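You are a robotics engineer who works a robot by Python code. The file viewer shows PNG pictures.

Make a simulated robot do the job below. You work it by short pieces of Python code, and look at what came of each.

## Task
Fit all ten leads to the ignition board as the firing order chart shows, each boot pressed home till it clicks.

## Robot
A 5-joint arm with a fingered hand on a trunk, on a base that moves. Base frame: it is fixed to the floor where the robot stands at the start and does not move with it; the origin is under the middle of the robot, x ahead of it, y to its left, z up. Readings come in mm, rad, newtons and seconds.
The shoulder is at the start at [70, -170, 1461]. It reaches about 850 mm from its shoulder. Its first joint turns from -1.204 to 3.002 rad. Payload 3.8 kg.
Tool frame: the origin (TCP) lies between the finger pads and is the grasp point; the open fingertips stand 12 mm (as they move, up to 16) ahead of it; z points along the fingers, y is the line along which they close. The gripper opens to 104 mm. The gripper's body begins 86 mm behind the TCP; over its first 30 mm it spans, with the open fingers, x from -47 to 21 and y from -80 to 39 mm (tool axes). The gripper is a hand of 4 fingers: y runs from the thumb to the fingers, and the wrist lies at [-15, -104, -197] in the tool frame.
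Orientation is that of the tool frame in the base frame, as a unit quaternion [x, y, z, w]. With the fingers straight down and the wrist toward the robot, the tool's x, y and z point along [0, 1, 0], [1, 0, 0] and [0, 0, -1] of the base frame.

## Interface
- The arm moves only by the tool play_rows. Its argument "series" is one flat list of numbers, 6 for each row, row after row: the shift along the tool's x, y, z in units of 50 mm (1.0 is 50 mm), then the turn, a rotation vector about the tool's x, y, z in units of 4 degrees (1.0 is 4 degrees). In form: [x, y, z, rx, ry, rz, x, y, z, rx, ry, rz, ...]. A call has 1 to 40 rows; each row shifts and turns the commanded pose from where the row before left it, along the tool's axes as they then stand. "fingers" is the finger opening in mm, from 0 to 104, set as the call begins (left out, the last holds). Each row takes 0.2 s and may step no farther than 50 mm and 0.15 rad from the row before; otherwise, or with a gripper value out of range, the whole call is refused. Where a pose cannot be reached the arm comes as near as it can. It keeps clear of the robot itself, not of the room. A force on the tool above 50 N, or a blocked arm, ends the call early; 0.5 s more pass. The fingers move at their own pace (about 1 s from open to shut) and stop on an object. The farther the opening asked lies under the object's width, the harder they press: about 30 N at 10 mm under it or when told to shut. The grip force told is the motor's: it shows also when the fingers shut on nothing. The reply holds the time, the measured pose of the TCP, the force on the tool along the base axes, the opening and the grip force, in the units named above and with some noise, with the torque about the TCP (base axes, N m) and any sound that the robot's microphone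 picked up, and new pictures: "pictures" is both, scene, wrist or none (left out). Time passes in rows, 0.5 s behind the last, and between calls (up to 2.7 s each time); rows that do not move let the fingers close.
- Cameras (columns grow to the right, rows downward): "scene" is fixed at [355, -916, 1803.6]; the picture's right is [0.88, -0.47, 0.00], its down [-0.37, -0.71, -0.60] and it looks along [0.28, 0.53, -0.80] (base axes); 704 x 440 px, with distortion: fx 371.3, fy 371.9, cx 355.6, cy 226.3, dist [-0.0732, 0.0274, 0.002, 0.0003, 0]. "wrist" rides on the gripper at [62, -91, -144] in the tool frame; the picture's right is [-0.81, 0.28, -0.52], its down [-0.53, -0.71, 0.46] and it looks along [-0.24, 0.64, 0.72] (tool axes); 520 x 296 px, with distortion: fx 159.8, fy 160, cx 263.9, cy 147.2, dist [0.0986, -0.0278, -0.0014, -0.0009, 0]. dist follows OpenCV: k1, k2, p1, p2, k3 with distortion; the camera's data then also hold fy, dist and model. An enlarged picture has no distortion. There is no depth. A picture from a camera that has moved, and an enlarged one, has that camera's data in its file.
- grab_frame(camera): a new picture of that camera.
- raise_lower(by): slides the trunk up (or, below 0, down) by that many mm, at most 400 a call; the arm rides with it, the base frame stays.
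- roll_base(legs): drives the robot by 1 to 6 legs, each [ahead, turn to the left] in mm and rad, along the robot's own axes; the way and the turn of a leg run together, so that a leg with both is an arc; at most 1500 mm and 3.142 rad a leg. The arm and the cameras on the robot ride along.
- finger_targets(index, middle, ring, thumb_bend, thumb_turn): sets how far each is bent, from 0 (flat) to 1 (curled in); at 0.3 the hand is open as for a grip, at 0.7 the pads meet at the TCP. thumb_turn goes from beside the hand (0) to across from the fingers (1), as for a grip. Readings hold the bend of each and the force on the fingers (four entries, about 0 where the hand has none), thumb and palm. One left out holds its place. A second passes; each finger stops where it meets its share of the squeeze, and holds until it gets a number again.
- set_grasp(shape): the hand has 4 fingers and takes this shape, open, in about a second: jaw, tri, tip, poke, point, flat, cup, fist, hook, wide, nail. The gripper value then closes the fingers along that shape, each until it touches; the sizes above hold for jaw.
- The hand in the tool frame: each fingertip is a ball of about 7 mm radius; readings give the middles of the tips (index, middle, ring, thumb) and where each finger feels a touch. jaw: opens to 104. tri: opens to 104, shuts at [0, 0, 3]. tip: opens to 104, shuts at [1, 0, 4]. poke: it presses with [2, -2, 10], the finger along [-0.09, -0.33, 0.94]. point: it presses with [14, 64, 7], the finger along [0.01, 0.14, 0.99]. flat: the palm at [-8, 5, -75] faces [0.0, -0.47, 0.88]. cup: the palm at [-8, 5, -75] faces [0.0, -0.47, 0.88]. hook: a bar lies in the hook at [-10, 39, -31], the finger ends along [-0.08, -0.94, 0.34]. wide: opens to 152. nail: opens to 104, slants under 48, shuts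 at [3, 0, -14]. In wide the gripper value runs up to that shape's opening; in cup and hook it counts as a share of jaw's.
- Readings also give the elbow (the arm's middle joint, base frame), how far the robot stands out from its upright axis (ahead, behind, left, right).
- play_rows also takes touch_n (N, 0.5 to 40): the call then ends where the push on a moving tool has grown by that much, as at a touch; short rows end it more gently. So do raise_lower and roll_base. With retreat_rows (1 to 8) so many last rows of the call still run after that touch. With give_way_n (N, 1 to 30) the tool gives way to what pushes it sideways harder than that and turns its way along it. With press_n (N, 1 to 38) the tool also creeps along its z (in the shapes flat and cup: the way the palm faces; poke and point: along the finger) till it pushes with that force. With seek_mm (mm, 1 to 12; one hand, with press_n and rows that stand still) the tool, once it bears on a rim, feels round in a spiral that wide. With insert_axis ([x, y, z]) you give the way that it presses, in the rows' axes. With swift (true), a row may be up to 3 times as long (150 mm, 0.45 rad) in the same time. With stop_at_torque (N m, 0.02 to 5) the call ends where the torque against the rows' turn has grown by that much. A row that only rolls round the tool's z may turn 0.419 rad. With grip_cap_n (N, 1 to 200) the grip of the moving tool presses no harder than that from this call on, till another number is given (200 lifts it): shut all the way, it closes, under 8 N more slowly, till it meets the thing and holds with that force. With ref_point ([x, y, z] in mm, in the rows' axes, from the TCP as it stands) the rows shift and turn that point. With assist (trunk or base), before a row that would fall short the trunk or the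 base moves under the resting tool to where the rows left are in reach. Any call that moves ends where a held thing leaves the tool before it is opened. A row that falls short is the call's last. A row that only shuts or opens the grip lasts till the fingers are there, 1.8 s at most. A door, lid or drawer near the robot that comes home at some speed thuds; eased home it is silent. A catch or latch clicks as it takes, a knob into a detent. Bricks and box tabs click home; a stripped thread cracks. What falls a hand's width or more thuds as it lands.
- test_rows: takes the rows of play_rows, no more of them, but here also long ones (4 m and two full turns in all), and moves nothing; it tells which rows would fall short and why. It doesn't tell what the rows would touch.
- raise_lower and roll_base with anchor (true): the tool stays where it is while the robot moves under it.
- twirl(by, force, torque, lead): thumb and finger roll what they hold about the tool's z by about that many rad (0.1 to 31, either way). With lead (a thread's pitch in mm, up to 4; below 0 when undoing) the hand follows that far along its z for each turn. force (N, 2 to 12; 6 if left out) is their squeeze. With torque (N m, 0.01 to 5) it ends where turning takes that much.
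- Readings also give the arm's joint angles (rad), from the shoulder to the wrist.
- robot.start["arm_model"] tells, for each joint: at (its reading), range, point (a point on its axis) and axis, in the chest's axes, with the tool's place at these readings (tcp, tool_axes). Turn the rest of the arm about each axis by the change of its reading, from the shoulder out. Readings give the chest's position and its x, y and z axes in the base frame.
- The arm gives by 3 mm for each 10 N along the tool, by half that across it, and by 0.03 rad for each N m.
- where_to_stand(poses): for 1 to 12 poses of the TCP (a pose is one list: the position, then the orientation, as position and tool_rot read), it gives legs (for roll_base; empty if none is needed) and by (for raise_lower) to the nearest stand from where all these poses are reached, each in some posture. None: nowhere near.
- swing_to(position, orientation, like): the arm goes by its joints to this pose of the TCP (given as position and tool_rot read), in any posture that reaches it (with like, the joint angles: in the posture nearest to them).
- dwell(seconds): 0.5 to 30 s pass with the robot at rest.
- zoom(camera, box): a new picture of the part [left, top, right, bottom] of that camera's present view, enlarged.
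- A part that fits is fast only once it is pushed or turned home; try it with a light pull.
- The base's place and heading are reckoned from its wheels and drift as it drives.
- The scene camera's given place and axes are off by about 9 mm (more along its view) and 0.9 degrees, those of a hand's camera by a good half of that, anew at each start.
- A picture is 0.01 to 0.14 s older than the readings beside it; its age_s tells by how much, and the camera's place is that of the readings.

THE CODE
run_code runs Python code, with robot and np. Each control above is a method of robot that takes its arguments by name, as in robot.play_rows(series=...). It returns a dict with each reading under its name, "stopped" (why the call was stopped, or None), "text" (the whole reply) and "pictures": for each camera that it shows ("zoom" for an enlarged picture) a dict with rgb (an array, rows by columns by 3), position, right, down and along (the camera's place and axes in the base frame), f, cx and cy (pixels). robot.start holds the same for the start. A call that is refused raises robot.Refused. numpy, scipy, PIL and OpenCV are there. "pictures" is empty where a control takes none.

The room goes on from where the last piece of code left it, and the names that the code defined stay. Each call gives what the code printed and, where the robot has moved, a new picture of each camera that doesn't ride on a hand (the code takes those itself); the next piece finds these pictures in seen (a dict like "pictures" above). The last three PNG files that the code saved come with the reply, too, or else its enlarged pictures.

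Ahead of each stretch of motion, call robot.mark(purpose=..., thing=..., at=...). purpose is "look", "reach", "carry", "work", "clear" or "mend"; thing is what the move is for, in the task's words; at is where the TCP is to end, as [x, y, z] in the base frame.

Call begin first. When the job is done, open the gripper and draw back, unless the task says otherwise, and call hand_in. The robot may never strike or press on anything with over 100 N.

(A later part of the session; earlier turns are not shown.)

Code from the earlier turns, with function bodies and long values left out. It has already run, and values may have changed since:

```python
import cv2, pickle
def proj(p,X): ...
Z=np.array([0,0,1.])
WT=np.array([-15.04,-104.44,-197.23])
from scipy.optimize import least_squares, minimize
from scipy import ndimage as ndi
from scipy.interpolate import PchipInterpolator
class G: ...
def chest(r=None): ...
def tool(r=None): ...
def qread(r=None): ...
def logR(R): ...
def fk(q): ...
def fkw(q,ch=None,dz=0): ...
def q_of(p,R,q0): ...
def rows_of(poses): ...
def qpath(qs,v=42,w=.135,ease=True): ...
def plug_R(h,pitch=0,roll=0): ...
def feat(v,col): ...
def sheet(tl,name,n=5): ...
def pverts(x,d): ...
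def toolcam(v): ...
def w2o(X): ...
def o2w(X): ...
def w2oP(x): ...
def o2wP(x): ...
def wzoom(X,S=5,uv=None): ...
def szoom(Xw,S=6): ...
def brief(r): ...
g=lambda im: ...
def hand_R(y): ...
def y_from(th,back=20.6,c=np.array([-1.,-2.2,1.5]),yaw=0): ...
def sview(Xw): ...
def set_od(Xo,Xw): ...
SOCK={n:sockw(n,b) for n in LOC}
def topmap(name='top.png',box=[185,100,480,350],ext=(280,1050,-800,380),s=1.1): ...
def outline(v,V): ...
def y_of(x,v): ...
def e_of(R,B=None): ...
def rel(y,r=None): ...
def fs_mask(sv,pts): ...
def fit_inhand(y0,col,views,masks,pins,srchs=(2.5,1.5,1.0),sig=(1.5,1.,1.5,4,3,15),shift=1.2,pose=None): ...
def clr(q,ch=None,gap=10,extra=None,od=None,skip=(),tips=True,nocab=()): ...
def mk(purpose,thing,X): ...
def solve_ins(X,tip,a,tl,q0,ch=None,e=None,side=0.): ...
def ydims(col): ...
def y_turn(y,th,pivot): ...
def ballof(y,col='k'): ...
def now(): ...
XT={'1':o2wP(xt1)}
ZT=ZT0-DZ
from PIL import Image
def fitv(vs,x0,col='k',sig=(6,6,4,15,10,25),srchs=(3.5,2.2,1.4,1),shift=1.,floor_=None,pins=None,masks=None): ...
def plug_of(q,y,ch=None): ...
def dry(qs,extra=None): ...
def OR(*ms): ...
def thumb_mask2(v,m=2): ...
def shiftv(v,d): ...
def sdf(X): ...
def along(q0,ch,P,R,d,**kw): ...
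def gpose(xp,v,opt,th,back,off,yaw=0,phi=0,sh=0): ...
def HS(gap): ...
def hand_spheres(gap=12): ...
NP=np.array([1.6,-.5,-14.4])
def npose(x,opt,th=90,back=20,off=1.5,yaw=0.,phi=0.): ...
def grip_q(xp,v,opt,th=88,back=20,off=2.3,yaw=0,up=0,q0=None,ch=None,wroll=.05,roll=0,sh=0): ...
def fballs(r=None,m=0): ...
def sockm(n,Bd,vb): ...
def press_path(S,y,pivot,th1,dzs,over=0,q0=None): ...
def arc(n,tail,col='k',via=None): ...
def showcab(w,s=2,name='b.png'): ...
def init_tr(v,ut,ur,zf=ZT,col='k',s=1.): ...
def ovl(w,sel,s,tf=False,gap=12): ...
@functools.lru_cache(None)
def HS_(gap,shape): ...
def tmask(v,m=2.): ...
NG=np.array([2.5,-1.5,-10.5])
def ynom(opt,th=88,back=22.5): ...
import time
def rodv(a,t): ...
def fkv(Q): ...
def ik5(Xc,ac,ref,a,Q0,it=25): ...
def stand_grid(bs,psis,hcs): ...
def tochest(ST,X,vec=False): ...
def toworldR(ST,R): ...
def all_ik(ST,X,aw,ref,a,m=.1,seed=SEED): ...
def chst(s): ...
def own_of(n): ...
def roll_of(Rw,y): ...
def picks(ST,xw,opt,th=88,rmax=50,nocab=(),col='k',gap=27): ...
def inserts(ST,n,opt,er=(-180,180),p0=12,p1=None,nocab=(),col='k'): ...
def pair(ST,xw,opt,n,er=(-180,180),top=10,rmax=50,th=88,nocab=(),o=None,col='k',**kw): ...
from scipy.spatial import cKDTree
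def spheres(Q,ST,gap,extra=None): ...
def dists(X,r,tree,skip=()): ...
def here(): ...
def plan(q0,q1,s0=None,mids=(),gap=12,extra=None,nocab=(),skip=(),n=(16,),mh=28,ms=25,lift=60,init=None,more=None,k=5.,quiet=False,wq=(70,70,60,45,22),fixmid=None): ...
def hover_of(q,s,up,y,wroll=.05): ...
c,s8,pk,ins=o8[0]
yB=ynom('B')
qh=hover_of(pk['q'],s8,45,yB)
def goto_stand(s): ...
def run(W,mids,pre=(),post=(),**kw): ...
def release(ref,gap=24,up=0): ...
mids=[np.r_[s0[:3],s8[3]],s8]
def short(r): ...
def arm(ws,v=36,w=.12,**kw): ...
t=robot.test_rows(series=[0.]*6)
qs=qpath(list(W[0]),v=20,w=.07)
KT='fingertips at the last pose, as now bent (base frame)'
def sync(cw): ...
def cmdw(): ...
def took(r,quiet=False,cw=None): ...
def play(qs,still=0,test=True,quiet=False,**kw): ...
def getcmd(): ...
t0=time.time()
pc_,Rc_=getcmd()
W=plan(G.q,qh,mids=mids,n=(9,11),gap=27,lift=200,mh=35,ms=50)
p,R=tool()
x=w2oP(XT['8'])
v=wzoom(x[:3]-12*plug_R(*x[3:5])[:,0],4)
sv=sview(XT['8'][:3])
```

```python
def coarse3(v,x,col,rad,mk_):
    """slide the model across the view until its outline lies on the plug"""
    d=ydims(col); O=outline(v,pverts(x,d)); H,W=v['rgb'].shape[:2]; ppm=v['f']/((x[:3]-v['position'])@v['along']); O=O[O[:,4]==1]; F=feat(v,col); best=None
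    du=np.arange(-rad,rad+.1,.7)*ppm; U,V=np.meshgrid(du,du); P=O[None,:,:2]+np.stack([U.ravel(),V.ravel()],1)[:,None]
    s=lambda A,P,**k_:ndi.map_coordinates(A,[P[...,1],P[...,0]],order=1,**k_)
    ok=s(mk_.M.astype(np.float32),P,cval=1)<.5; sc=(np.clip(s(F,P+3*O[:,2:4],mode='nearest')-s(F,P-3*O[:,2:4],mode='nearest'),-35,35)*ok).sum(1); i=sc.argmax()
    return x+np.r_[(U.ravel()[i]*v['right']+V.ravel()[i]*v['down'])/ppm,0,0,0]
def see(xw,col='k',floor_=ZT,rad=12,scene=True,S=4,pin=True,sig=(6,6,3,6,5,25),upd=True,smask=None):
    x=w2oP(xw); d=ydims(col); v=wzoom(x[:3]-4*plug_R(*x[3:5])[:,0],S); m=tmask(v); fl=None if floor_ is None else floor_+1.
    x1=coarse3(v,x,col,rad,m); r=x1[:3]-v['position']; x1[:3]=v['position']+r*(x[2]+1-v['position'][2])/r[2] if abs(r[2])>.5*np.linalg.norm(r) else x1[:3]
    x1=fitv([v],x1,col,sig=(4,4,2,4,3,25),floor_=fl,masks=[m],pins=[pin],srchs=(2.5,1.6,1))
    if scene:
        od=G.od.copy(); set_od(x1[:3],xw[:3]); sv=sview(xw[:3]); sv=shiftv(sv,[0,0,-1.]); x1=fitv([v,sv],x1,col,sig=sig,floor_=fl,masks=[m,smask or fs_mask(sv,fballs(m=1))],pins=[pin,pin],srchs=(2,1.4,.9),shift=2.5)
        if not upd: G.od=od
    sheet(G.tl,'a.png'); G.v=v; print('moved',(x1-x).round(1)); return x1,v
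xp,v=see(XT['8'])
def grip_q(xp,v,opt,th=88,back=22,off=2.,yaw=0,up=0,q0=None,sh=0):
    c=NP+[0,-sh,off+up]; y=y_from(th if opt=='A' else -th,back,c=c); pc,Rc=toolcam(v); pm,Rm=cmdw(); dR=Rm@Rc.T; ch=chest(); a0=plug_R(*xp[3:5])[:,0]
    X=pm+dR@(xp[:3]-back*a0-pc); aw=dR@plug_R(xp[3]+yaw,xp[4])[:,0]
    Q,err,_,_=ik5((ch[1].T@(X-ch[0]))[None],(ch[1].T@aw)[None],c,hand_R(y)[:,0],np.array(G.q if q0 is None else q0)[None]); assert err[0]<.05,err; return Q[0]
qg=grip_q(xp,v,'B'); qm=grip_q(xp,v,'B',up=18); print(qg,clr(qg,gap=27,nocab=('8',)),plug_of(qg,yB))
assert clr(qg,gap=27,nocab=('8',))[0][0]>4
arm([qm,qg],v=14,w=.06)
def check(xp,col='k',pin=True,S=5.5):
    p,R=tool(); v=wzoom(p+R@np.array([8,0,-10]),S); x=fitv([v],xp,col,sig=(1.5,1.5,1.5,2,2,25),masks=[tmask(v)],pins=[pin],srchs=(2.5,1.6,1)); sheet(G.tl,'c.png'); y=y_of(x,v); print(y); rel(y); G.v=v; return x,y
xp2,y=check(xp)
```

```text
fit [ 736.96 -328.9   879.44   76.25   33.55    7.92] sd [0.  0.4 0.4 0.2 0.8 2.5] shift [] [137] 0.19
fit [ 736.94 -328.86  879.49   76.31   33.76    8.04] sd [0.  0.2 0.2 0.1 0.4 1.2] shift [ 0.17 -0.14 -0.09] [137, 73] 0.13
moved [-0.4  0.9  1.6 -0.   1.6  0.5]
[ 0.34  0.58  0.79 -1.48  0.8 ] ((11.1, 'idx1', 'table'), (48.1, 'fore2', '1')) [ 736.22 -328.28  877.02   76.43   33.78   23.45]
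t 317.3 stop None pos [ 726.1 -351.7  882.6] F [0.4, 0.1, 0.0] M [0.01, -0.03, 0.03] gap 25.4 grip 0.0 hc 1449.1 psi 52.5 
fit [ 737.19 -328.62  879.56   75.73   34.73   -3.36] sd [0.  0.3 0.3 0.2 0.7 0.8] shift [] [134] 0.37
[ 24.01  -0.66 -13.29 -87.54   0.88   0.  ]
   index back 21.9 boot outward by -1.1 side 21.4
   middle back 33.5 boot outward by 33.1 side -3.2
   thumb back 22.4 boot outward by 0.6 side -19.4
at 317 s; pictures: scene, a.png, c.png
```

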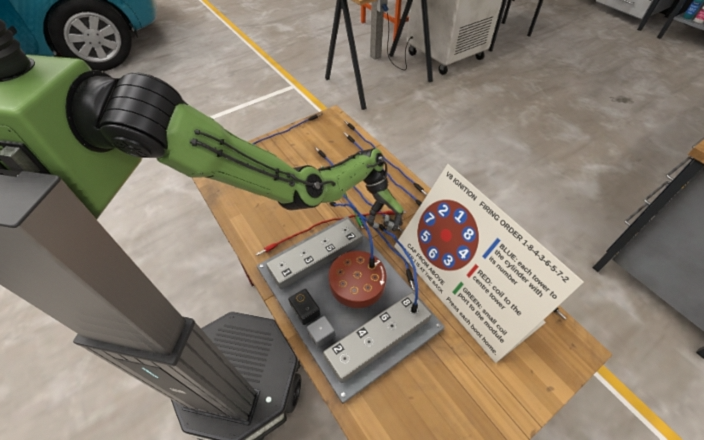

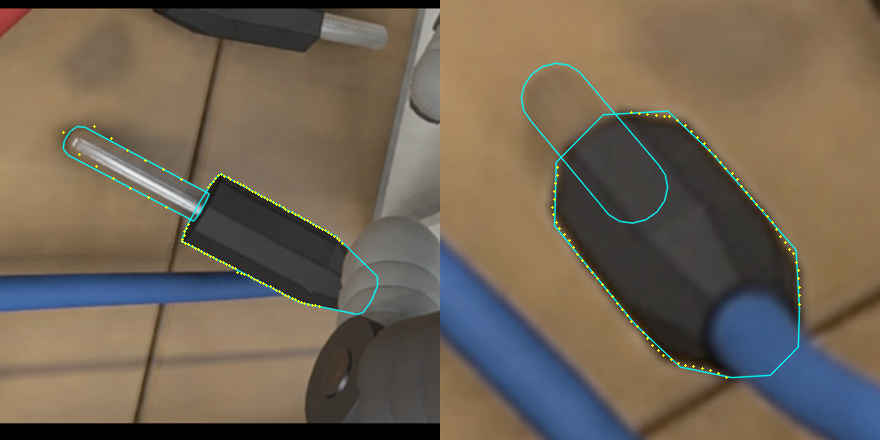

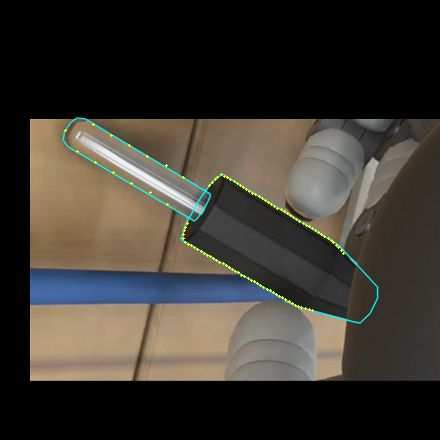

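```python
def close(y,aim=2.,cap=26,dx=0):
    ft=np.array(G.last['fingertips']); a=hand_R(y)[:,0]; c=(ft[0]+ft[3])/2; w=y[:3]+a*((c-y[:3])@a); off=w[2]-c[2]; pm,Rm=cmdw(); d=np.array([dx,0,off-aim]); qs=[G.q]
    if np.abs(d).max()>.7:
        ch=chest(); Q,err,_,_=ik5((ch[1].T@(pm+Rm@(NP+d)-ch[0]))[None],(ch[1].T@Rm@a)[None],NP,a,G.q[None]); qs=[Q[0]]
    r=play(qs,still=4,fingers=0,grip_cap_n=cap,test=False); print('  ',r['finger forces'],r['fingertips'],r.get('touch')); assert r['finger_gap']>3.5 and r['finger forces'][4]>8,'no grip'
close(y)
def inhand(y0,col='k',scene=False,S=5.5,sig=(2,1,2,6,4,30),xb=None,pins=None):
    p,R=tool(); B=y0[3]<0; v=wzoom(p+R@np.array([16 if B else 8,0,-10]),S if not B else 4.6); vs=[v]; ms=[tmask(v)]; pn=[bool(B)]
    if scene: sv=sview(o2w(p+R@(y0[:3]))); sv=shiftv(sv,-xb[:3]) if xb is not None else sv; vs.append(sv); ms.append(fs_mask(sv,fballs(m=0))); pn.append(True)
    y,sh,n,res=fit_inhand(y0,col,vs,ms,pins or pn,sig=sig,srchs=(3,2,1.4,.9),shift=1.); print('in hand',y,sh,n,res); sheet(G.tl,'a.png'); G.v=v; return y
y=inhand(y_from(-88,22,c=NG)); rel(y)
def entry_q(n,y,h,tl,q0,ch=None,S=None,col='k',side=0):
    bl,a=ballof(y,col); q,_,e,er=solve_ins((w2o(SOCK[n]) if S is None else S)+[0,0,h],bl,a,tl,np.array(q0,float),ch,side=side); assert er<.05; return q,e
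def plugx(y,col='k'): bl,a=ballof(y,col); return np.array([[*bl,3.2],[*(bl-a*12),3.2],[*(y[:3]-a*6),7.5]])
def cable_cost(y,anchor=None,L=365,pmin=None):
    a=hand_R(y)[:,0]; rear=y[:3]-40*a
    def f(p,R,t):
        A=R@a; out=[np.maximum(np.interp(t,[0,.15,.6,1],pmin)-np.degrees(np.arcsin(np.clip(-A[:,2],-1,1))),0)*2.5] if pmin is not None else []
        if anchor is not None:
            X=p+R@rear-A*L*.16; d=np.linalg.norm(X-(anchor+[0,0,40+L*.16]),axis=1); out+=[np.maximum(d-L*.62,0)*3,np.maximum(L*.3-d,0)*2]
        return np.stack(out,1)
    return f
qe,e=entry_q('T8',y,22,-10,ins['q0']); print(qe,e)
qu=hover_of(G.q,here(),22,y)
W=plan(qu,qe,n=(22,),gap=10,extra=plugx(y),nocab=('8',),lift=230,mh=25,ms=30,more=cable_cost(y,SOCK['c8'],pmin=[25,30,50,70]))
def showplan(W,y,st=2):
    for q in np.vstack(W)[::st]: print(q,o2wP(plug_of(q,y)).round(),'e %.0f'%e_of(fkw(q)[1]))
showplan(W,y)
```

```text
t 318.7 stop None pos [ 727.  -352.4  884.4] F [0.1, -0.2, 0.3] M [0.02, 0.0, 0.01] gap 9.8 grip 26.0 hc 1449.1 psi 52.5 {'mean force': [0.02, 0.17, 0.18], 'touch': [[-1.8, 6.0, -9.2], None, None, [0.2, -9.9, -7.4]]}
   [22.3, 0.1, 0.0, 0.1, 22.2, 0.0] [[3.4, 11.0, -14.0], [-8.4, -3.9, -51.2], [-25.2, -5.9, -59.2], [3.6, -15.3, -15.6]] [[-1.8, 6.0, -9.2], None, None, [0.2, -9.9, -7.4]]
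in hand [ 24.48  -2.3  -11.22 -86.04   5.45  -3.87] [] [126] 0.35
   index back 19.9 boot outward by 1.3 side 15.2
   middle back 35.6 boot outward by 37.4 side 1.8
   thumb back 22.3 boot outward by 2.9 side -10.9
[-0.85  0.99  0.79  1.58 -0.9 ] 57.93435709001154
cost 14709 hard 18 ring3 @1 soft 23 idx1 @21 top 1016 len 383
[ 0.22  0.63  1.09 -1.6   0.77] [ 746. -333.  919.   74.   39.   12.] e -114
[-0.13  0.77  1.55 -1.49  0.81] [ 741. -355.  957.   84.   37.   -2.] e -93
[-0.46  1.    1.75 -1.19  0.86] [ 741. -378.  981.  103.   39.   -9.] e -69
[-0.74  1.24  1.73 -0.82  0.77] [ 739. -409.  979.  137.   45.    3.] e -44
[-0.9   1.34  1.57 -0.37  0.47] [ 739. -450.  958.  178.   43.   20.] e -17
[-0.92  1.29  1.35  0.12  0.  ] [ 741. -485.  942. -152.   42.   24.] e 11
[-0.9   1.21  1.12  0.58 -0.4 ] [ 736. -509.  945. -128.   47.   25.] e 34
[-0.9   1.18  0.95  0.95 -0.63] [ 719. -528.  961. -115.   54.   25.] e 47
[-0.92  1.15  0.84  1.22 -0.77] [ 693. -541.  980. -106.   60.   24.] e 56
[-0.92  1.1   0.78  1.42 -0.87] [ 661. -543.  994. -102.   67.   23.] e 61
[-0.89  1.04  0.78  1.55 -0.9 ] [ 632. -524.  997. -109.   76.   14.] e 60
at 319 s; pictures: scene, a.png
```

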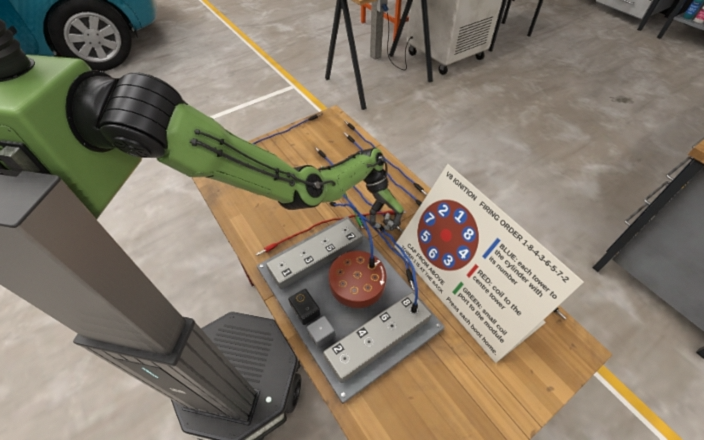

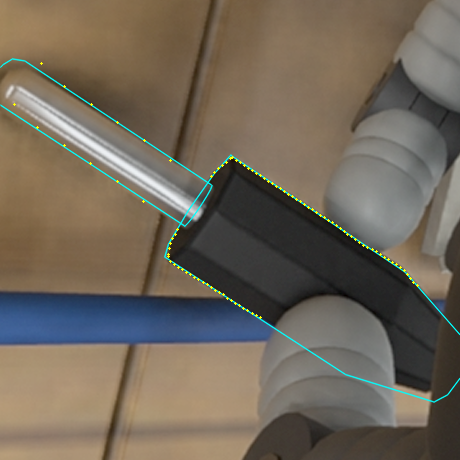

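```python
TB=np.linspace(0,1,17); BZ=np.stack([(1-TB)**3,3*TB*(1-TB)**2,3*TB**2*(1-TB),TB**3],1)
def bez(A0,P3,T3,L):
    """cable of length L from A0 (upward) to P3, leaving P3 along T3"""
    h=np.full(len(P3),L*.45); f=lambda h:np.einsum('tk,nkj->ntj',BZ,np.stack([np.broadcast_to(A0,P3.shape),A0+h[:,None]*Z,P3+h[:,None]*T3,P3],1)); ln=lambda X:np.linalg.norm(np.diff(X,axis=1),axis=2).sum(1)
    for _ in range(5): l0=ln(f(h)); h=np.clip(h+(L-l0)/np.maximum(ln(f(h+1))-l0,.3),10,L)
    X=f(h); return X,ln(X)
def cable_cost(y,anchor=None,L=365,pmin=None,own=None,wb=420,mc=14):
    a=hand_R(y)[:,0]; rear=y[:3]-40*a; nm,C,r=HS(10); big=[i for i,n_ in enumerate(nm) if n_[:2] not in('id','th') or n_[-1] in '23']; C=np.vstack([C[big],[WT+np.array([0,-.6,-.8])*d for d in (50,)]]); r=np.r_[r[big],44]
    pts=[X for k_,X in G.cab.items() if k_!=own]; tree=cKDTree(np.vstack(pts)) if pts else None
    def f(p,R,t):
        A=R@a; out=[(np.maximum(np.interp(t,[0,.15,.6,1],pmin)-np.degrees(np.arcsin(np.clip(-A[:,2],-1,1))),0)*2.5)[:,None]] if pmin is not None else []
        if anchor is not None:
            X,ln=bez(anchor+[0,0,40],p+R@rear,-A,L); D=np.diff(X,axis=1); ds=np.linalg.norm(D,axis=2); T=D/ds[...,None]; G.bz=X
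            kk=np.linalg.norm(np.diff(np.concatenate([np.broadcast_to(Z,(len(p),1,3)),T,A[:,None]],1),axis=1),axis=2)/np.sqrt(np.c_[ds[:,0]/2,(ds[:,1:]+ds[:,:-1])/2,ds[:,-1]/2])
            Xh=p[:,None]+np.einsum('nij,mj->nmi',R,C); dh=(np.linalg.norm(X[:,:15,None]-Xh[:,None],axis=-1)-r).min(2)-3.5; Ds=sdf(X[:,2:].reshape(-1,3)); do=np.min([Ds[k_] for k_ in ('chart','cap','bankL','bankR')],0).reshape(len(p),-1)
            out+=[kk*wb*.2,np.maximum(ln-L*.97-12,0)[:,None]*3,np.maximum(mc-dh,0),np.maximum(25-do,0)]
            if tree is not None: out.append(np.maximum(mc-tree.query(X.reshape(-1,3))[0].reshape(len(p),-1)+7,0)*.5)
            G.cinfo=dict(E=(kk**2).sum(1),hand=dh.min(1),obst=do.min(1))
        return np.concatenate(out,1)
    return f
qe,e=entry_q('T8',y,22,-17,ins['q0']); print(qe,e)
for lift in (150,260):
  for wb in (800,1600):
    W=plan(qu,qe,n=(24,),gap=10,extra=plugx(y),nocab=('8',),lift=lift,mh=25,ms=30,more=cable_cost(y,SOCK['c8'],pmin=[25,30,55,70],own='8',wb=wb)); print({k_:v_[::3].round(3 if k_=='E' else 0) for k_,v_ in G.cinfo.items()})
showplan(W,y)
```

```text
[-0.93  1.07  0.9   1.47 -0.85] 60.541650190837785
cost 40643 hard 16 plug @23 soft 17 cam @12 top 1011 len 413
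{'E': array([0.03, 0.02, 0.02, 0.02, 0.05, 0.04, 0.04, 0.06, 0.05]), 'hand': array([43., 45., 45., 42., 33., 15.,  2., -8., 22.]), 'obst': array([51., 54., 59., 56., 31., 30., 46., 72., 83.])}
cost 102885 hard 19 plug @23 soft 12 cam @14 top 1058 len 523
{'E': array([0.03, 0.02, 0.01, 0.01, 0.03, 0.04, 0.04, 0.05, 0.05]), 'hand': array([ 43.,  42.,  42.,  44.,  42.,  32.,   2., -13.,  22.]), 'obst': array([51., 69., 84., 86., 61., 25., 36., 77., 83.])}
cost 49044 hard 25 ring3 @1 soft 18 cam @6 top 1123 len 547
{'E': array([0.03, 0.02, 0.04, 0.06, 0.04, 0.05, 0.04, 0.03, 0.05]), 'hand': array([ 43.,  45.,  34., -11.,  15., -13.,  30.,  42.,  22.]), 'obst': array([ 51.,  43.,  35.,  79.,  93.,  96.,  99., 102.,  83.])}
cost 489712 hard 8 ring2 @9 soft 19 plug @16 top 1165 len 934
{'E': array([0.03, 0.02, 0.13, 0.28, 0.03, 0.04, 0.02, 0.02, 0.05]), 'hand': array([ 43.,  46., -15.,  20.,  17., -31.,  31.,  37.,  22.]), 'obst': array([51., 54., 74.,  0., 76., 97., 85., 92., 83.])}
[ 0.2   0.64  1.12 -1.51  0.72] [ 758. -322.  919.   79.   36.   10.] e -108
[-0.24  0.83  1.63 -1.24  0.76] [ 752. -336.  962.   98.   34.   -7.] e -76
[-0.66  1.19  1.84 -0.8  -0.11] [ 740. -375. 1004. -153.   53.   44.] e -4
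[-1.02  1.69  1.83 -1.06 -2.89] [ 820. -339. 1100.   40.  -39.   -5.] e 44
[-1.04  1.82  1.48 -0.84 -2.9 ] [ 930. -357. 1154.   52.  -39.  -19.] e 46
[-1.04  1.75  0.72  0.78 -2.53] [ 935. -421. 1179.   22.  -23.   44.] e 55
[-0.79  1.39  0.7   1.58 -1.49] [ 786. -450. 1139.  -10.   43.  -89.] e 112
[-0.64  0.99  0.8   1.86 -1.4 ] [ 649. -421. 1083.   33.   57.  -35.] e 103
[-0.72  0.9   0.92  1.89 -1.34] [ 589. -414. 1068.   52.   61.  -16.] e 87
[-0.83  0.96  0.98  1.89 -1.19] [ 567. -429. 1068.   73.   71.    1.] e 74
[-0.86  0.96  0.96  1.85 -0.86] [ 555. -444. 1047.  143.   74.   72.] e 57
[-0.91  1.02  0.91  1.65 -0.84] [ 588. -482. 1013. -157.   78.  -41.] e 59
at 319 s; pictures: none, as the robot has not moved
```

```python
def guide(y,q0,q1,keys,s0=None,s1=None):
    """reference for the boot's front and direction through keys (world X, heading, pitch); returns f(t)"""
    s0=here() if s0 is None else s0; s1=s0 if s1 is None else s1
    K=[plug_of(q0,y,chst(s0))[:5]]+[np.r_[k_[0],k_[1:]] for k_ in keys]+[plug_of(q1,y,chst(s1))[:5]]; D=np.array([np.r_[k_[:3],150*plug_R(*k_[3:5])[:,0]] for k_ in K]); s=np.r_[0,np.cumsum(np.linalg.norm(np.diff(D,axis=0),axis=1))]; sp_=PchipInterpolator(s/s[-1],D)
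    def f(t): x=sp_(t); return x[:,:3],x[:,3:]/np.linalg.norm(x[:,3:],axis=1)[:,None]
    return f
def follow(y,gd,wp=.35,wa=90,other=None):
    a=hand_R(y)[:,0]
    def f(p,R,t):
        X,A=gd(t); r=np.c_[(p+R@y[:3]-X)*wp,(R@a-A)*wa]; return r if other is None else np.c_[r,other(p,R,t)]
    return f
gd=guide(y,qu,qe,[((725,-350,1020),80,45),((680,-410,1100),95,62),((615,-470,1080),130,80)])
cc=cable_cost(y,SOCK['c8'],own='8',wb=500)
W0=plan(qu,qe,n=(24,),gap=10,extra=plugx(y),nocab=('8',),lift=0,mh=0,ms=0,more=follow(y,gd,.6,160))
W=plan(qu,qe,n=(24,),gap=10,extra=plugx(y),nocab=('8',),lift=0,mh=25,ms=30,init=G.pl['Q'],more=follow(y,gd,.25,60,cc)); print({k_:v_[::3].round(3 if k_=='E' else 0) for k_,v_ in G.cinfo.items()})
showplan(W,y)
```

```text
cost 103049 hard 19 plug @22 soft -1 cam @11 top 1095 len 618
cost 51463 hard 24 plug @23 soft 20 plug @23 top 1084 len 497
{'E': array([0.03, 0.02, 0.02, 0.02, 0.05, 0.07, 0.07, 0.05, 0.05]), 'hand': array([43., 45., 47., 43., 29., -6.,  6., 28., 22.]), 'obst': array([ 51.,  71.,  81.,  61.,  16.,  95., 107., 107.,  83.])}
[ 0.33  0.61  0.95 -1.6   0.75] [ 752. -321.  918.   73.   39.   16.] e -118
[ 0.17  0.68  1.27 -1.71  0.74] [ 748. -330.  959.   76.   40.    9.] e -110
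[-0.01  0.77  1.55 -1.69  0.76] [ 747. -341.  992.   80.   40.   -0.] e -99
[-0.22  0.9   1.74 -1.52  0.83] [ 752. -350. 1013.   87.   39.  -10.] e -85
[-0.45  1.08  1.79 -1.15  0.94] [ 765. -351. 1014.  102.   36.  -15.] e -66
[-0.67  1.28  1.63 -0.49  0.93] [ 774. -349.  999.  133.   33.  -11.] e -37
[-0.77  1.35  1.26  0.49  0.49] [ 757. -381. 1000.  178.   32.  -12.] e 8
[-0.79  1.28  0.91  1.35 -0.04] [ 705. -443. 1039. -158.   46.  -28.] e 43
[-0.82  1.15  0.73  1.81 -0.55] [ 646. -489. 1063. -158.   69.  -44.] e 58
[-0.84  1.06  0.74  1.89 -0.84] [ 611. -496. 1055.  179.   82.  -69.] e 63
[-0.88  1.03  0.79  1.79 -0.88] [ 601. -496. 1034. -163.   82.  -49.] e 62
[-0.92  1.05  0.86  1.59 -0.85] [ 611. -501. 1007. -130.   77.  -12.] e 61
at 319 s; pictures: none, as the robot has not moved
```

```python
import inspect,types
names=[n for n,v in list(globals().items()) if isinstance(v,types.FunctionType) and v.__module__ in (None,'__main__',globals().get('__name__'))]
print(here(),G.q,y,qu,qe)
showplan(W,y,1)
print(G.cinfo)
r=robot.grab_frame(camera='scene'); v=r['pictures']['scene']; Image.fromarray(cv2.resize(v['rgb'],None,fx=2,fy=2,interpolation=cv2.INTER_CUBIC)).save('a.png')
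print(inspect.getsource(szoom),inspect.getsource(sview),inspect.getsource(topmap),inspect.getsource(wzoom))
```

```text
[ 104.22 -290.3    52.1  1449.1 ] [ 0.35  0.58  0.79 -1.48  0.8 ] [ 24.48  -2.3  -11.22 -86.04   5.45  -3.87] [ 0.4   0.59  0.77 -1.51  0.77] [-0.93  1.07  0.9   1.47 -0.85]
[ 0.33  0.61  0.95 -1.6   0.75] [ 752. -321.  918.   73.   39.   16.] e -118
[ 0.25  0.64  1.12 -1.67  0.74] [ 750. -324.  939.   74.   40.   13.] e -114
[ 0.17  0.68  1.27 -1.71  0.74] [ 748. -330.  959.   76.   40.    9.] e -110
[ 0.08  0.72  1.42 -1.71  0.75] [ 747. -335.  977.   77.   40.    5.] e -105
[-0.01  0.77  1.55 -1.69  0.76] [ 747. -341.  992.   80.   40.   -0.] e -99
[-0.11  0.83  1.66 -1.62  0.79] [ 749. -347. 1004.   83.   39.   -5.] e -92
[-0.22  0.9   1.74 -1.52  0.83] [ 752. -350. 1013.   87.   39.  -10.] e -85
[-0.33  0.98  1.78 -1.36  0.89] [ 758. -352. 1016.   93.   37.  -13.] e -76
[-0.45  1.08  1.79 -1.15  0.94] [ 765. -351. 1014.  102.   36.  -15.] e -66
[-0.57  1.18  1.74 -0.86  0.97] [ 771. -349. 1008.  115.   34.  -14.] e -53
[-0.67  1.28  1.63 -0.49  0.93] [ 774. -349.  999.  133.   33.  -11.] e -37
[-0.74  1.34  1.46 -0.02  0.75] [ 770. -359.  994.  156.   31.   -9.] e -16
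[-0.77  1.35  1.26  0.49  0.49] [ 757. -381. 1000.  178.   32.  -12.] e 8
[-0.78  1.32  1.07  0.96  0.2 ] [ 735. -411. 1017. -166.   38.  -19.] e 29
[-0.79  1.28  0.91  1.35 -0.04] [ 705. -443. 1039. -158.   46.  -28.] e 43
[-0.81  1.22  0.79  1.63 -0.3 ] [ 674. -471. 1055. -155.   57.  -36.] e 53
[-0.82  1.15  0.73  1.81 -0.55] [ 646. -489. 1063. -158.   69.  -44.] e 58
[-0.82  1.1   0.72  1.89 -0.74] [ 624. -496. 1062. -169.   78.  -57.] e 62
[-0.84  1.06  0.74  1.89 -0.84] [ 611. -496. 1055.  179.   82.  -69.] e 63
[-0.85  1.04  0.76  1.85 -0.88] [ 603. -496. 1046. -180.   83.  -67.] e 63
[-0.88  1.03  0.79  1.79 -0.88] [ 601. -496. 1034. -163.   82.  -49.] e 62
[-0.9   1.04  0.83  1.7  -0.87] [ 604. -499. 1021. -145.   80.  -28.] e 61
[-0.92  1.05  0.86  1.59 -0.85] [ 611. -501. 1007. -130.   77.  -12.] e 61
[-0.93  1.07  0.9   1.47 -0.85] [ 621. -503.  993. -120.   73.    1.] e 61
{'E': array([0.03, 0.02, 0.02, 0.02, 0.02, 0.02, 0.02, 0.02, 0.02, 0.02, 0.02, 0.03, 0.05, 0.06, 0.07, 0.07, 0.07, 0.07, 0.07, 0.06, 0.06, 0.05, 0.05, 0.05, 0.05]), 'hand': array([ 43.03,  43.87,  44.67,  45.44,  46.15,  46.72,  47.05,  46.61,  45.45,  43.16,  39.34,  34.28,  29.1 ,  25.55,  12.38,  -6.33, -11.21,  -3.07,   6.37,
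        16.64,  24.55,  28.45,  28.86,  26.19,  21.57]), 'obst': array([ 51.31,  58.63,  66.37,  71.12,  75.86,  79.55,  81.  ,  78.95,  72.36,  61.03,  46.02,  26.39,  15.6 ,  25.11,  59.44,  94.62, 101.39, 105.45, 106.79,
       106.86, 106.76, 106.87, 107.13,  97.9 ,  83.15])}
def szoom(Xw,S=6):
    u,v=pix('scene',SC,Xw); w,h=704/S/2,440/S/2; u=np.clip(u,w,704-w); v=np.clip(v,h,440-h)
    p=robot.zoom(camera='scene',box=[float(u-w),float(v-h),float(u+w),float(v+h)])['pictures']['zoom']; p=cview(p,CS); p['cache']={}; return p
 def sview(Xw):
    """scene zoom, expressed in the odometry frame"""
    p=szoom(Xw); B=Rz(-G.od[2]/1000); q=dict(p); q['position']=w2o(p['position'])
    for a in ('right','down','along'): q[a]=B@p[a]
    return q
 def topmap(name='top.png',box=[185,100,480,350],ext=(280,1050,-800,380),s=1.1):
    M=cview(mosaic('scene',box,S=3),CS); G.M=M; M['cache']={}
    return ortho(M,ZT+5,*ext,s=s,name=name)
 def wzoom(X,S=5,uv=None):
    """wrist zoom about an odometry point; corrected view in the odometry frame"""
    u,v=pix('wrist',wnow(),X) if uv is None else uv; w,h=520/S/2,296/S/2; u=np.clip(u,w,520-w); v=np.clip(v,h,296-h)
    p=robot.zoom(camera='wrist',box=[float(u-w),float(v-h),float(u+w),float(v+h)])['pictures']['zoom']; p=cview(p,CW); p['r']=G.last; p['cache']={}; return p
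at 319 s; pictures: a.png
```

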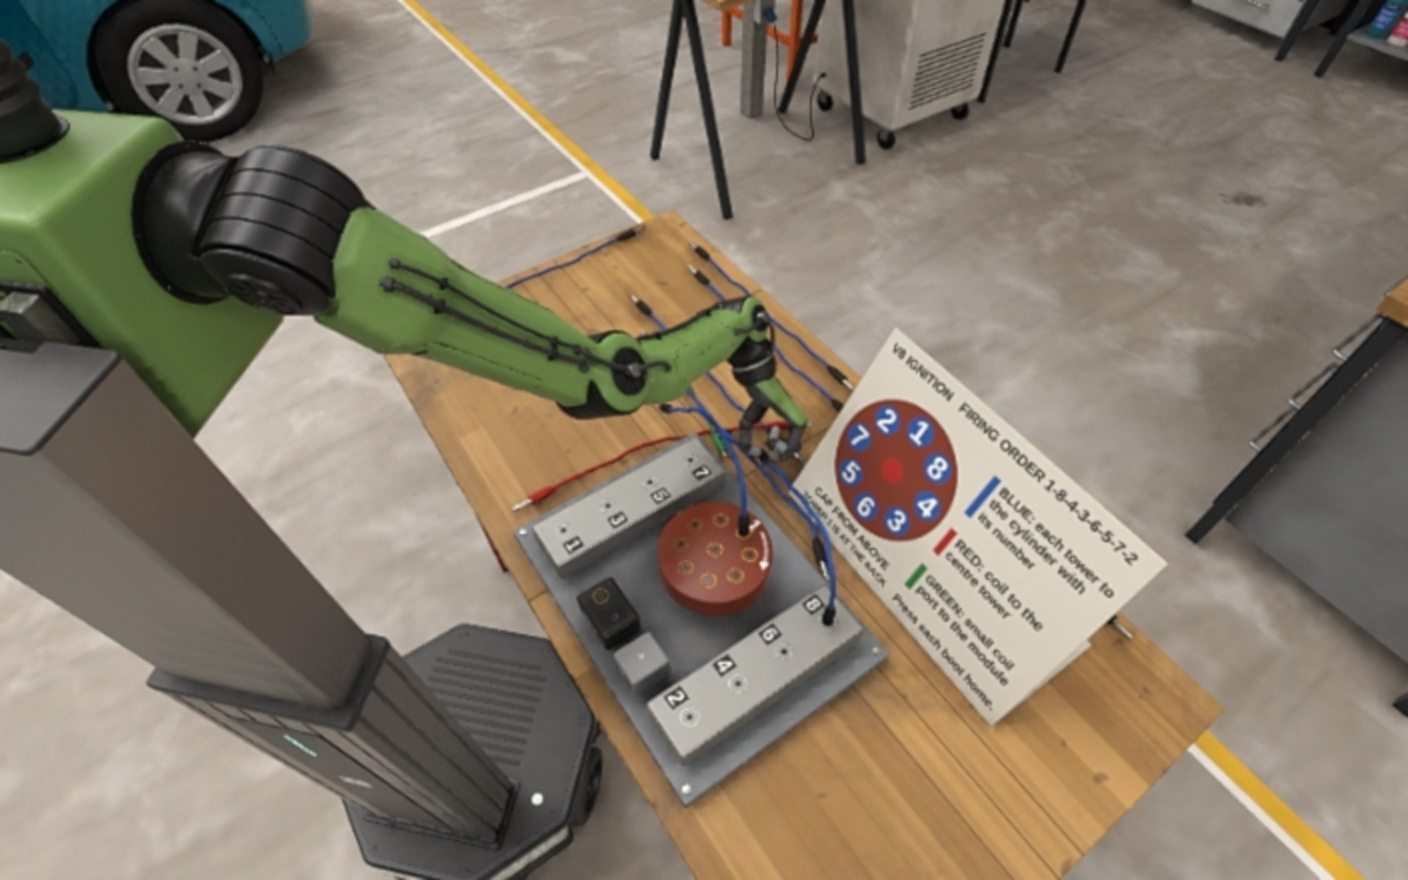

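```python
mk('carry','blue lead from cylinder 8 to tower 8',fkw(qe)[0])
r=arm([qu]+list(W[0][:14]),v=30,w=.11)
print(G.last['finger forces'],G.last['finger_gap'])
v=szoom(np.array([690,-470,1020]),3); Image.fromarray(cv2.resize(g(v['rgb']),None,fx=1.6,fy=1.6,interpolation=cv2.INTER_CUBIC)).save('a.png')
w=robot.grab_frame(camera='wrist')['pictures']['wrist']; Image.fromarray(cv2.resize(g(w['rgb']),None,fx=2,fy=2,interpolation=cv2.INTER_CUBIC)).save('b.png')
```

```text
t 325.0 stop None pos [ 753.9 -398.1 1023.9] F [0.1, 0.4, 0.1] M [0.01, -0.03, -0.05] gap 5.3 grip 26.1 hc 1447.6 psi 52.5 {'touch': [[2.2, 7.0, -9.3], None, None, [1.7, -8.4, -12.2]]}
[25.5, 0.0, 0.0, 0.0, 27.3, 0.0] 5.3
at 326 s; pictures: scene, a.png, b.png
```

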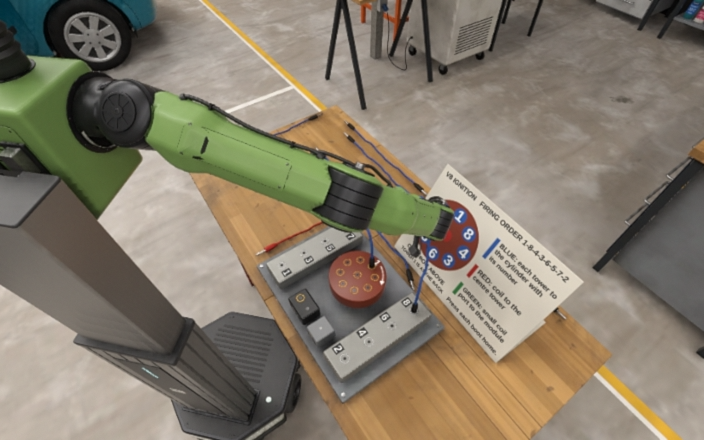

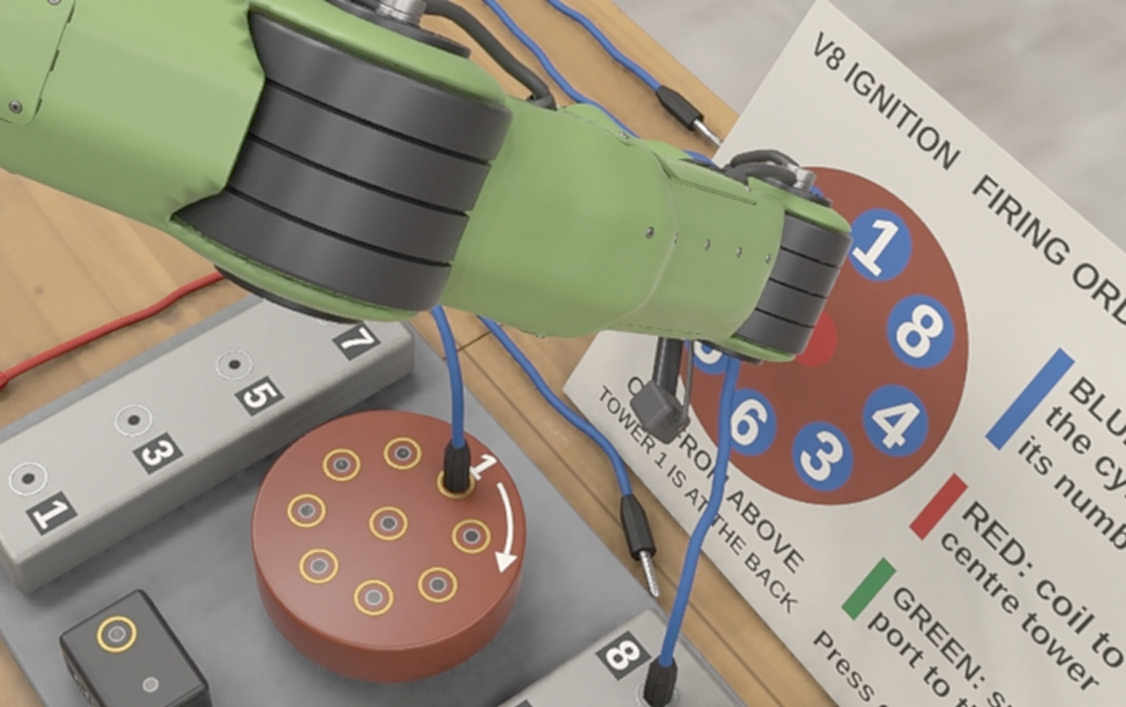

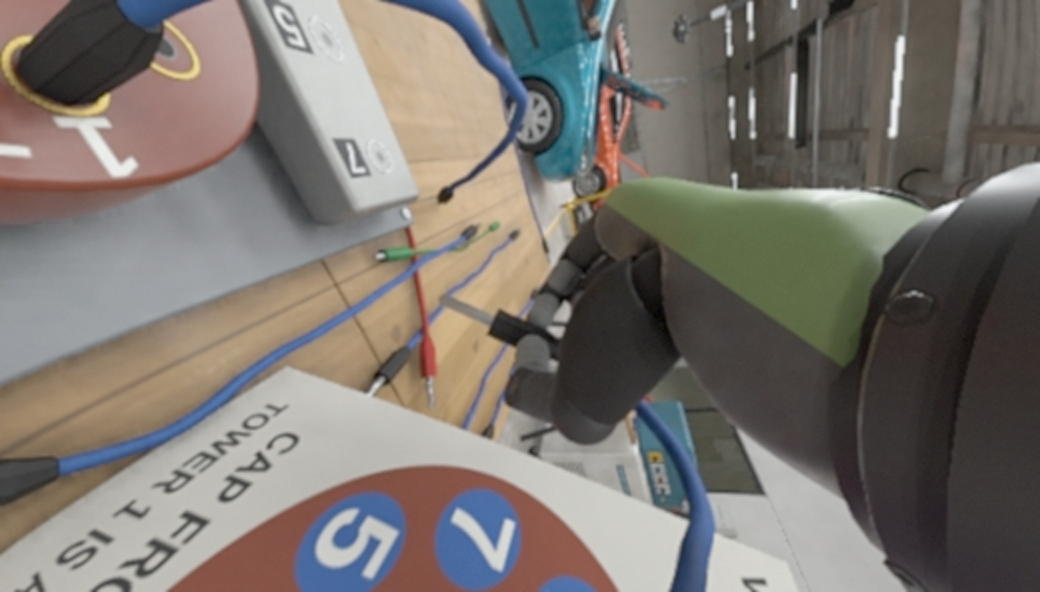

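```python
nm,C_,r_=HS(10)
Qs=np.vstack(W)[13:]; a_=hand_R(y)[:,0]
for q in Qs:
    p,R=fkw(q); X,ln=bez(w2o(SOCK['c8'])+[0,0,40],(p+R@(y[:3]-40*a_))[None],-(R@a_)[None],365); X=X[0]
    Xh=p+C_@R.T; D=np.linalg.norm(X[:15,None]-Xh[None],axis=-1)-r_-3.5; i,j=np.unravel_index(D.argmin(),D.shape)
    print(nm[j],round(D.min()),'cable',o2w(X[i]).round(),'sphere',o2w(Xh[j]).round(),r_[j],'cam',o2w(p+R@np.array([62,-91,-144])).round(),'top',X[:,2].max().round())
```

```text
palm3 12 cable [ 754. -506. 1084.] sphere [ 731. -485. 1125.] 36.0 cam [ 684. -550. 1087.] top 1089.0
palm3 -7 cable [ 725. -535. 1106.] sphere [ 712. -532. 1135.] 36.0 cam [ 685. -599. 1084.] top 1124.0
palm3 -12 cable [ 697. -564. 1116.] sphere [ 683. -573. 1138.] 36.0 cam [ 675. -634. 1074.] top 1158.0
palm3 -4 cable [ 676. -589. 1108.] sphere [ 651. -602. 1131.] 36.0 cam [ 659. -653. 1058.] top 1179.0
palm3 7 cable [ 665. -595. 1112.] sphere [ 624. -615. 1118.] 36.0 cam [ 642. -658. 1043.] top 1185.0
palm3 17 cable [ 659. -597. 1111.] sphere [ 606. -618. 1106.] 36.0 cam [ 630. -658. 1031.] top 1182.0
palm3 25 cable [ 656. -597. 1110.] sphere [ 596. -617. 1097.] 36.0 cam [ 620. -657. 1022.] top 1176.0
flange 29 cable [ 659. -605. 1084.] sphere [ 598. -647. 1095.] 42.0 cam [ 614. -659. 1017.] top 1169.0
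flange 29 cable [ 660. -603. 1083.] sphere [ 598. -644. 1092.] 42.0 cam [ 612. -663. 1015.] top 1161.0
palm3 27 cable [ 661. -601. 1082.] sphere [ 596. -609. 1081.] 36.0 cam [ 614. -665. 1014.] top 1152.0
flange 22 cable [ 663. -599. 1080.] sphere [ 605. -634. 1086.] 42.0 cam [ 619. -665. 1014.] top 1143.0
at 326 s; pictures: none, as the robot has not moved
```

```python
r=arm(list(np.vstack(W)[14:]),v=28,w=.11)
print(G.last['finger forces'],G.last['finger_gap'])
y2=inhand(y); rel(y2)
v=szoom(np.array([640,-540,1020]),3.5); Image.fromarray(cv2.resize(g(v['rgb']),None,fx=1.6,fy=1.6,interpolation=cv2.INTER_CUBIC)).save('b.png')
w=robot.grab_frame(camera='wrist')['pictures']['wrist']; Image.fromarray(cv2.resize(g(w['rgb']),None,fx=2,fy=2,interpolation=cv2.INTER_CUBIC)).save('c.png')
```

```text
t 332.1 stop None pos [ 621.9 -483.7 1011.2] F [1.6, 0.1, 0.1] M [-0.04, 0.0, -0.02] gap 6.1 grip 25.9 hc 1449.6 psi 52.5 {'touch': [[-0.3, 4.9, -7.2], None, None, [1.5, -9.0, -12.9]]}
[25.6, 0.0, 0.0, 0.1, 24.8, 0.1] 6.1
in hand [ 24.93  -3.99  -7.03 -77.87   1.87  -5.75] [] [110] 1.85
   index back 21.7 boot outward by -0.1 side 14.4
   middle back 42.8 boot outward by 42.5 side 3.3
   thumb back 24.8 boot outward by 3.0 side -8.0
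at 332 s; pictures: scene, a.png, b.png, c.png
```

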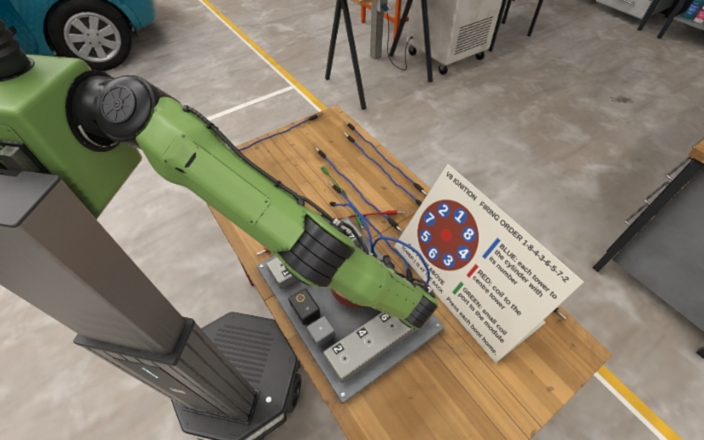

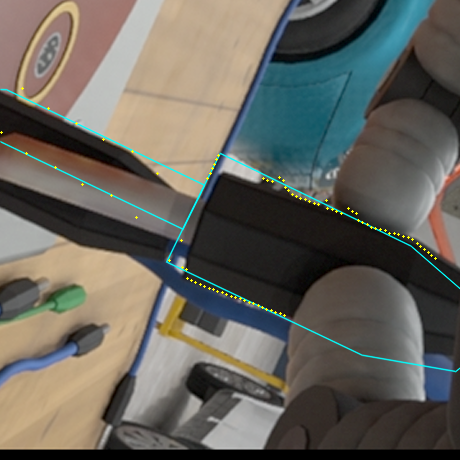

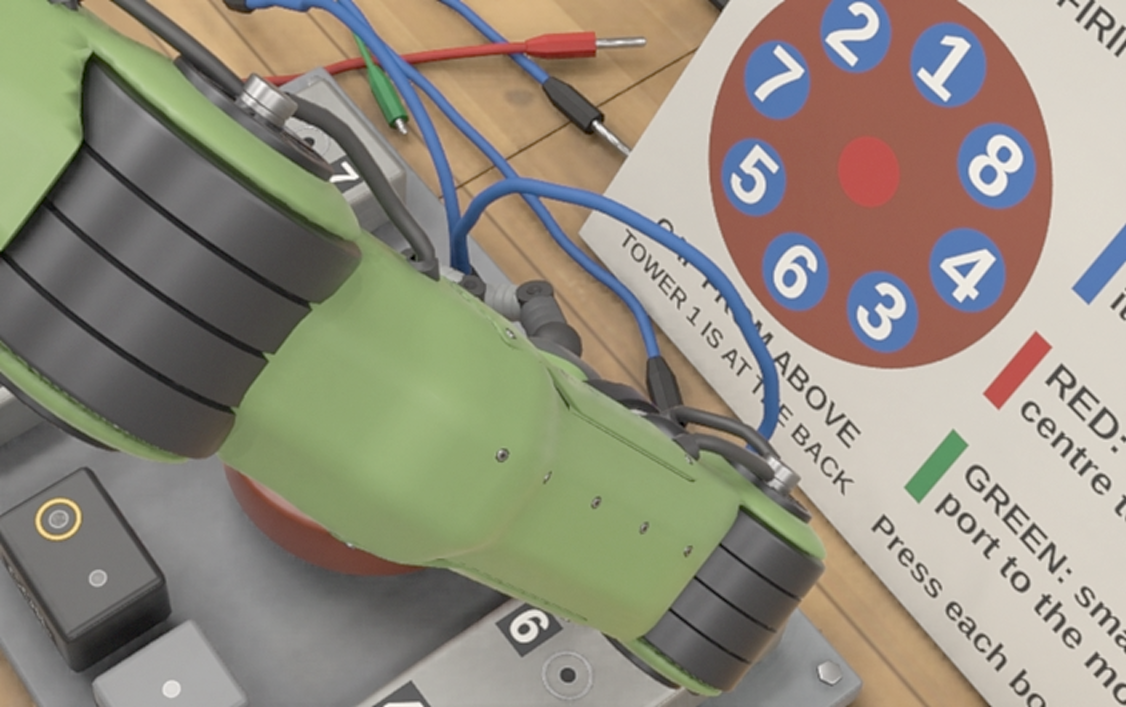

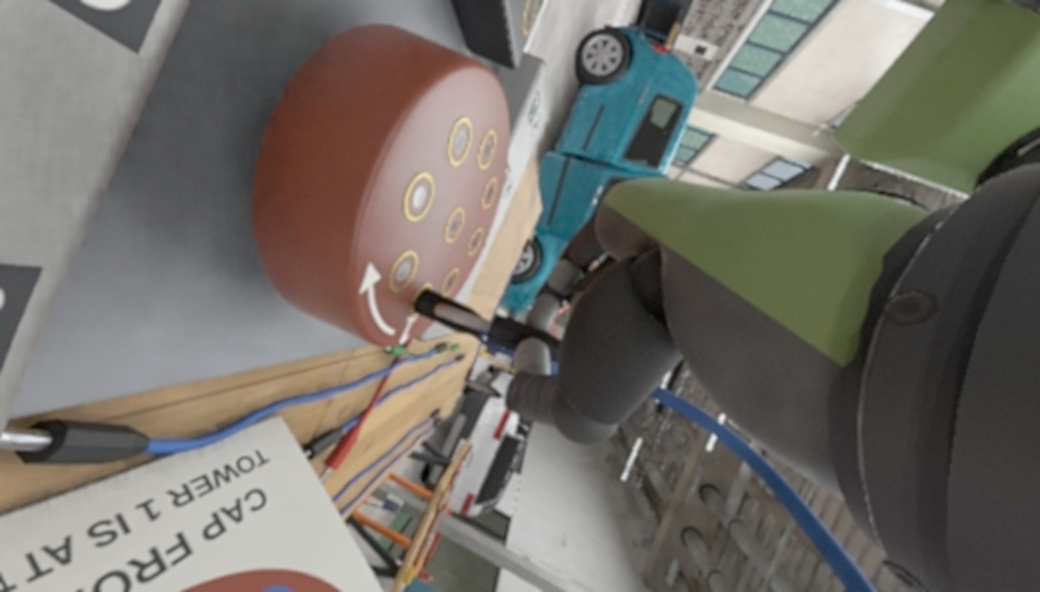

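```python
p,R=tool(); v=wzoom(p+R@np.array([24,0,-10]),4.2); G.v=v
Image.fromarray(cv2.resize(g(v['rgb']),None,fx=2.4,fy=2.4,interpolation=cv2.INTER_CUBIC)).save('a.png'); print(v['rgb'].shape, y, proj(v,p+R@ballof(y)[0])*2.4, proj(v,p+R@y[:3])*2.4)
```

```text
(295, 520, 3) [ 24.48  -2.3  -11.22 -86.04   5.45  -3.87] [362.39 218.72] [603.38 377.24]
at 332 s; pictures: a.png
```

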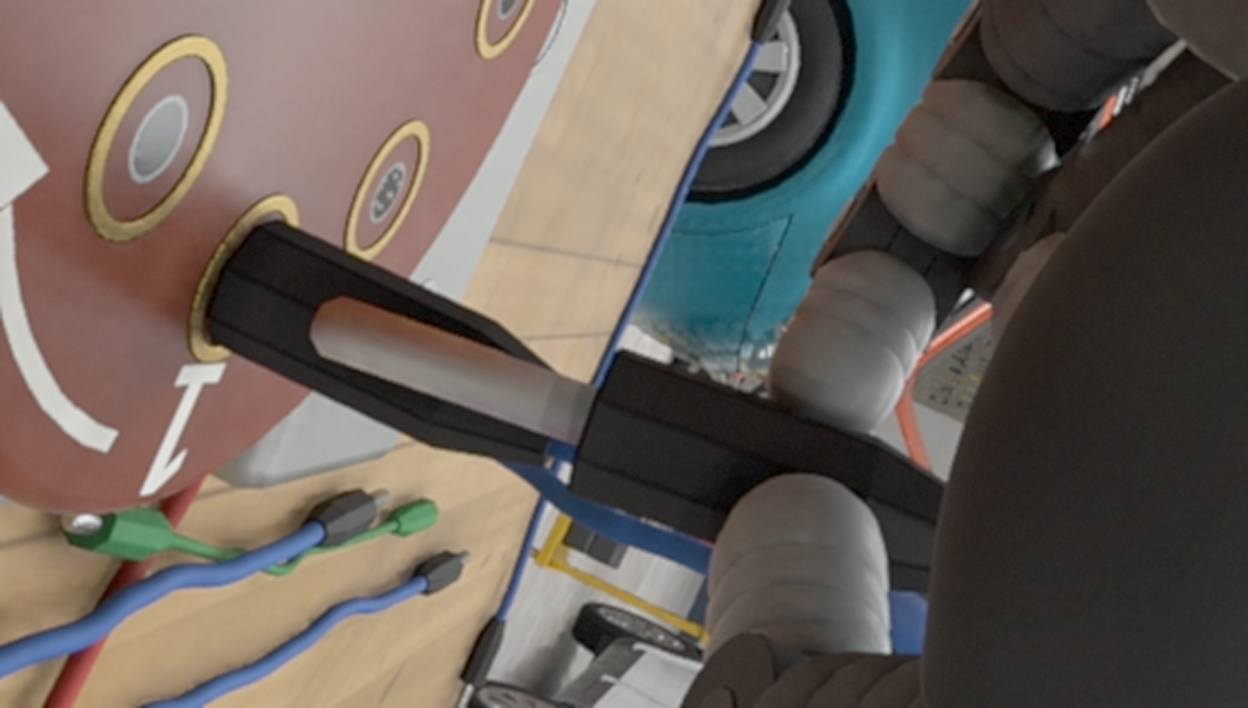

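```python
for r_ in G.log[-5:]:
    ft=np.array(r_['fingertips']); t=r_.get('touch')
    if t and t[0] and t[3]: print(ft[0],ft[3],t[0],t[3],'n1',(np.array(t[0])-ft[0]).round(1),'n2',(np.array(t[3])-ft[3]).round(1))
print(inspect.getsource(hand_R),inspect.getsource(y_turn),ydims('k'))
pc,Rc=toolcam(v)
def fy(x):
    bl,a=ballof(x); return np.r_[(proj(v,pc+Rc@bl)*2.4+.7-[343,331])/3,(proj(v,pc+Rc@x[:3])*2.4+.7-[597,414])/3,(proj(v,pc+Rc@(x[:3]-28*a))*2.4+.7-[835,508])/12,(x[4]-YW)/1,(x[:3]-22.5*a)[1]+.8,(x[5]+4)/10]
for YW in (0,4,8):
    x=least_squares(fy,y).x; yy,sh,n,res=fit_inhand(x,'k',[v],[tmask(v)],[True],sig=(1,.5,1.5,4,3,25),srchs=(1.5,1,.7)); print(YW,x.round(1),yy.round(1),n,res,ballof(yy)[0].round(1))
sheet(G.tl,'a.png')
```

```text
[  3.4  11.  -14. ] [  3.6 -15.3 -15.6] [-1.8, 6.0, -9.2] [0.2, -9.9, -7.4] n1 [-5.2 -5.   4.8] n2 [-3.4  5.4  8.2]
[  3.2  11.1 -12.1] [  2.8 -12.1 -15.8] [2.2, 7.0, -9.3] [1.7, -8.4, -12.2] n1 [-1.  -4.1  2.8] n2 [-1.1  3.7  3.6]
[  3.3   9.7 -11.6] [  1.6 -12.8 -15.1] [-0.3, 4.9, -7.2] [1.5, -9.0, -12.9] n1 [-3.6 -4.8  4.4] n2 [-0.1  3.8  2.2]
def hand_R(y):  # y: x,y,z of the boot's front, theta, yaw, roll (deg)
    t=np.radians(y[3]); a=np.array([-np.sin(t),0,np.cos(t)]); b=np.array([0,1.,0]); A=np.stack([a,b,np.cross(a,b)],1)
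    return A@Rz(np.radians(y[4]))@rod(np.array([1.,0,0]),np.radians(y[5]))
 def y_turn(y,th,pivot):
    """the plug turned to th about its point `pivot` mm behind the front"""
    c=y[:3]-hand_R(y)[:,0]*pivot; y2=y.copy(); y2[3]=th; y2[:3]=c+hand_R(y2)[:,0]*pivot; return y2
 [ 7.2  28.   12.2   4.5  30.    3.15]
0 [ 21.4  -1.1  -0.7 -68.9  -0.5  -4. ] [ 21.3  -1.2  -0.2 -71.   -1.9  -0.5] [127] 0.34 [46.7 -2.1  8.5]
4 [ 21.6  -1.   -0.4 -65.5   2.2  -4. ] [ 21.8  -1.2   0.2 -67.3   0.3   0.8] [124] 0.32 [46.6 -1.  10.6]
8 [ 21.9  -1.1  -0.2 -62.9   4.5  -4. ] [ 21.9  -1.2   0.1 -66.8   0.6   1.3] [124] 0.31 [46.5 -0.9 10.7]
at 332 s; pictures: a.png
```

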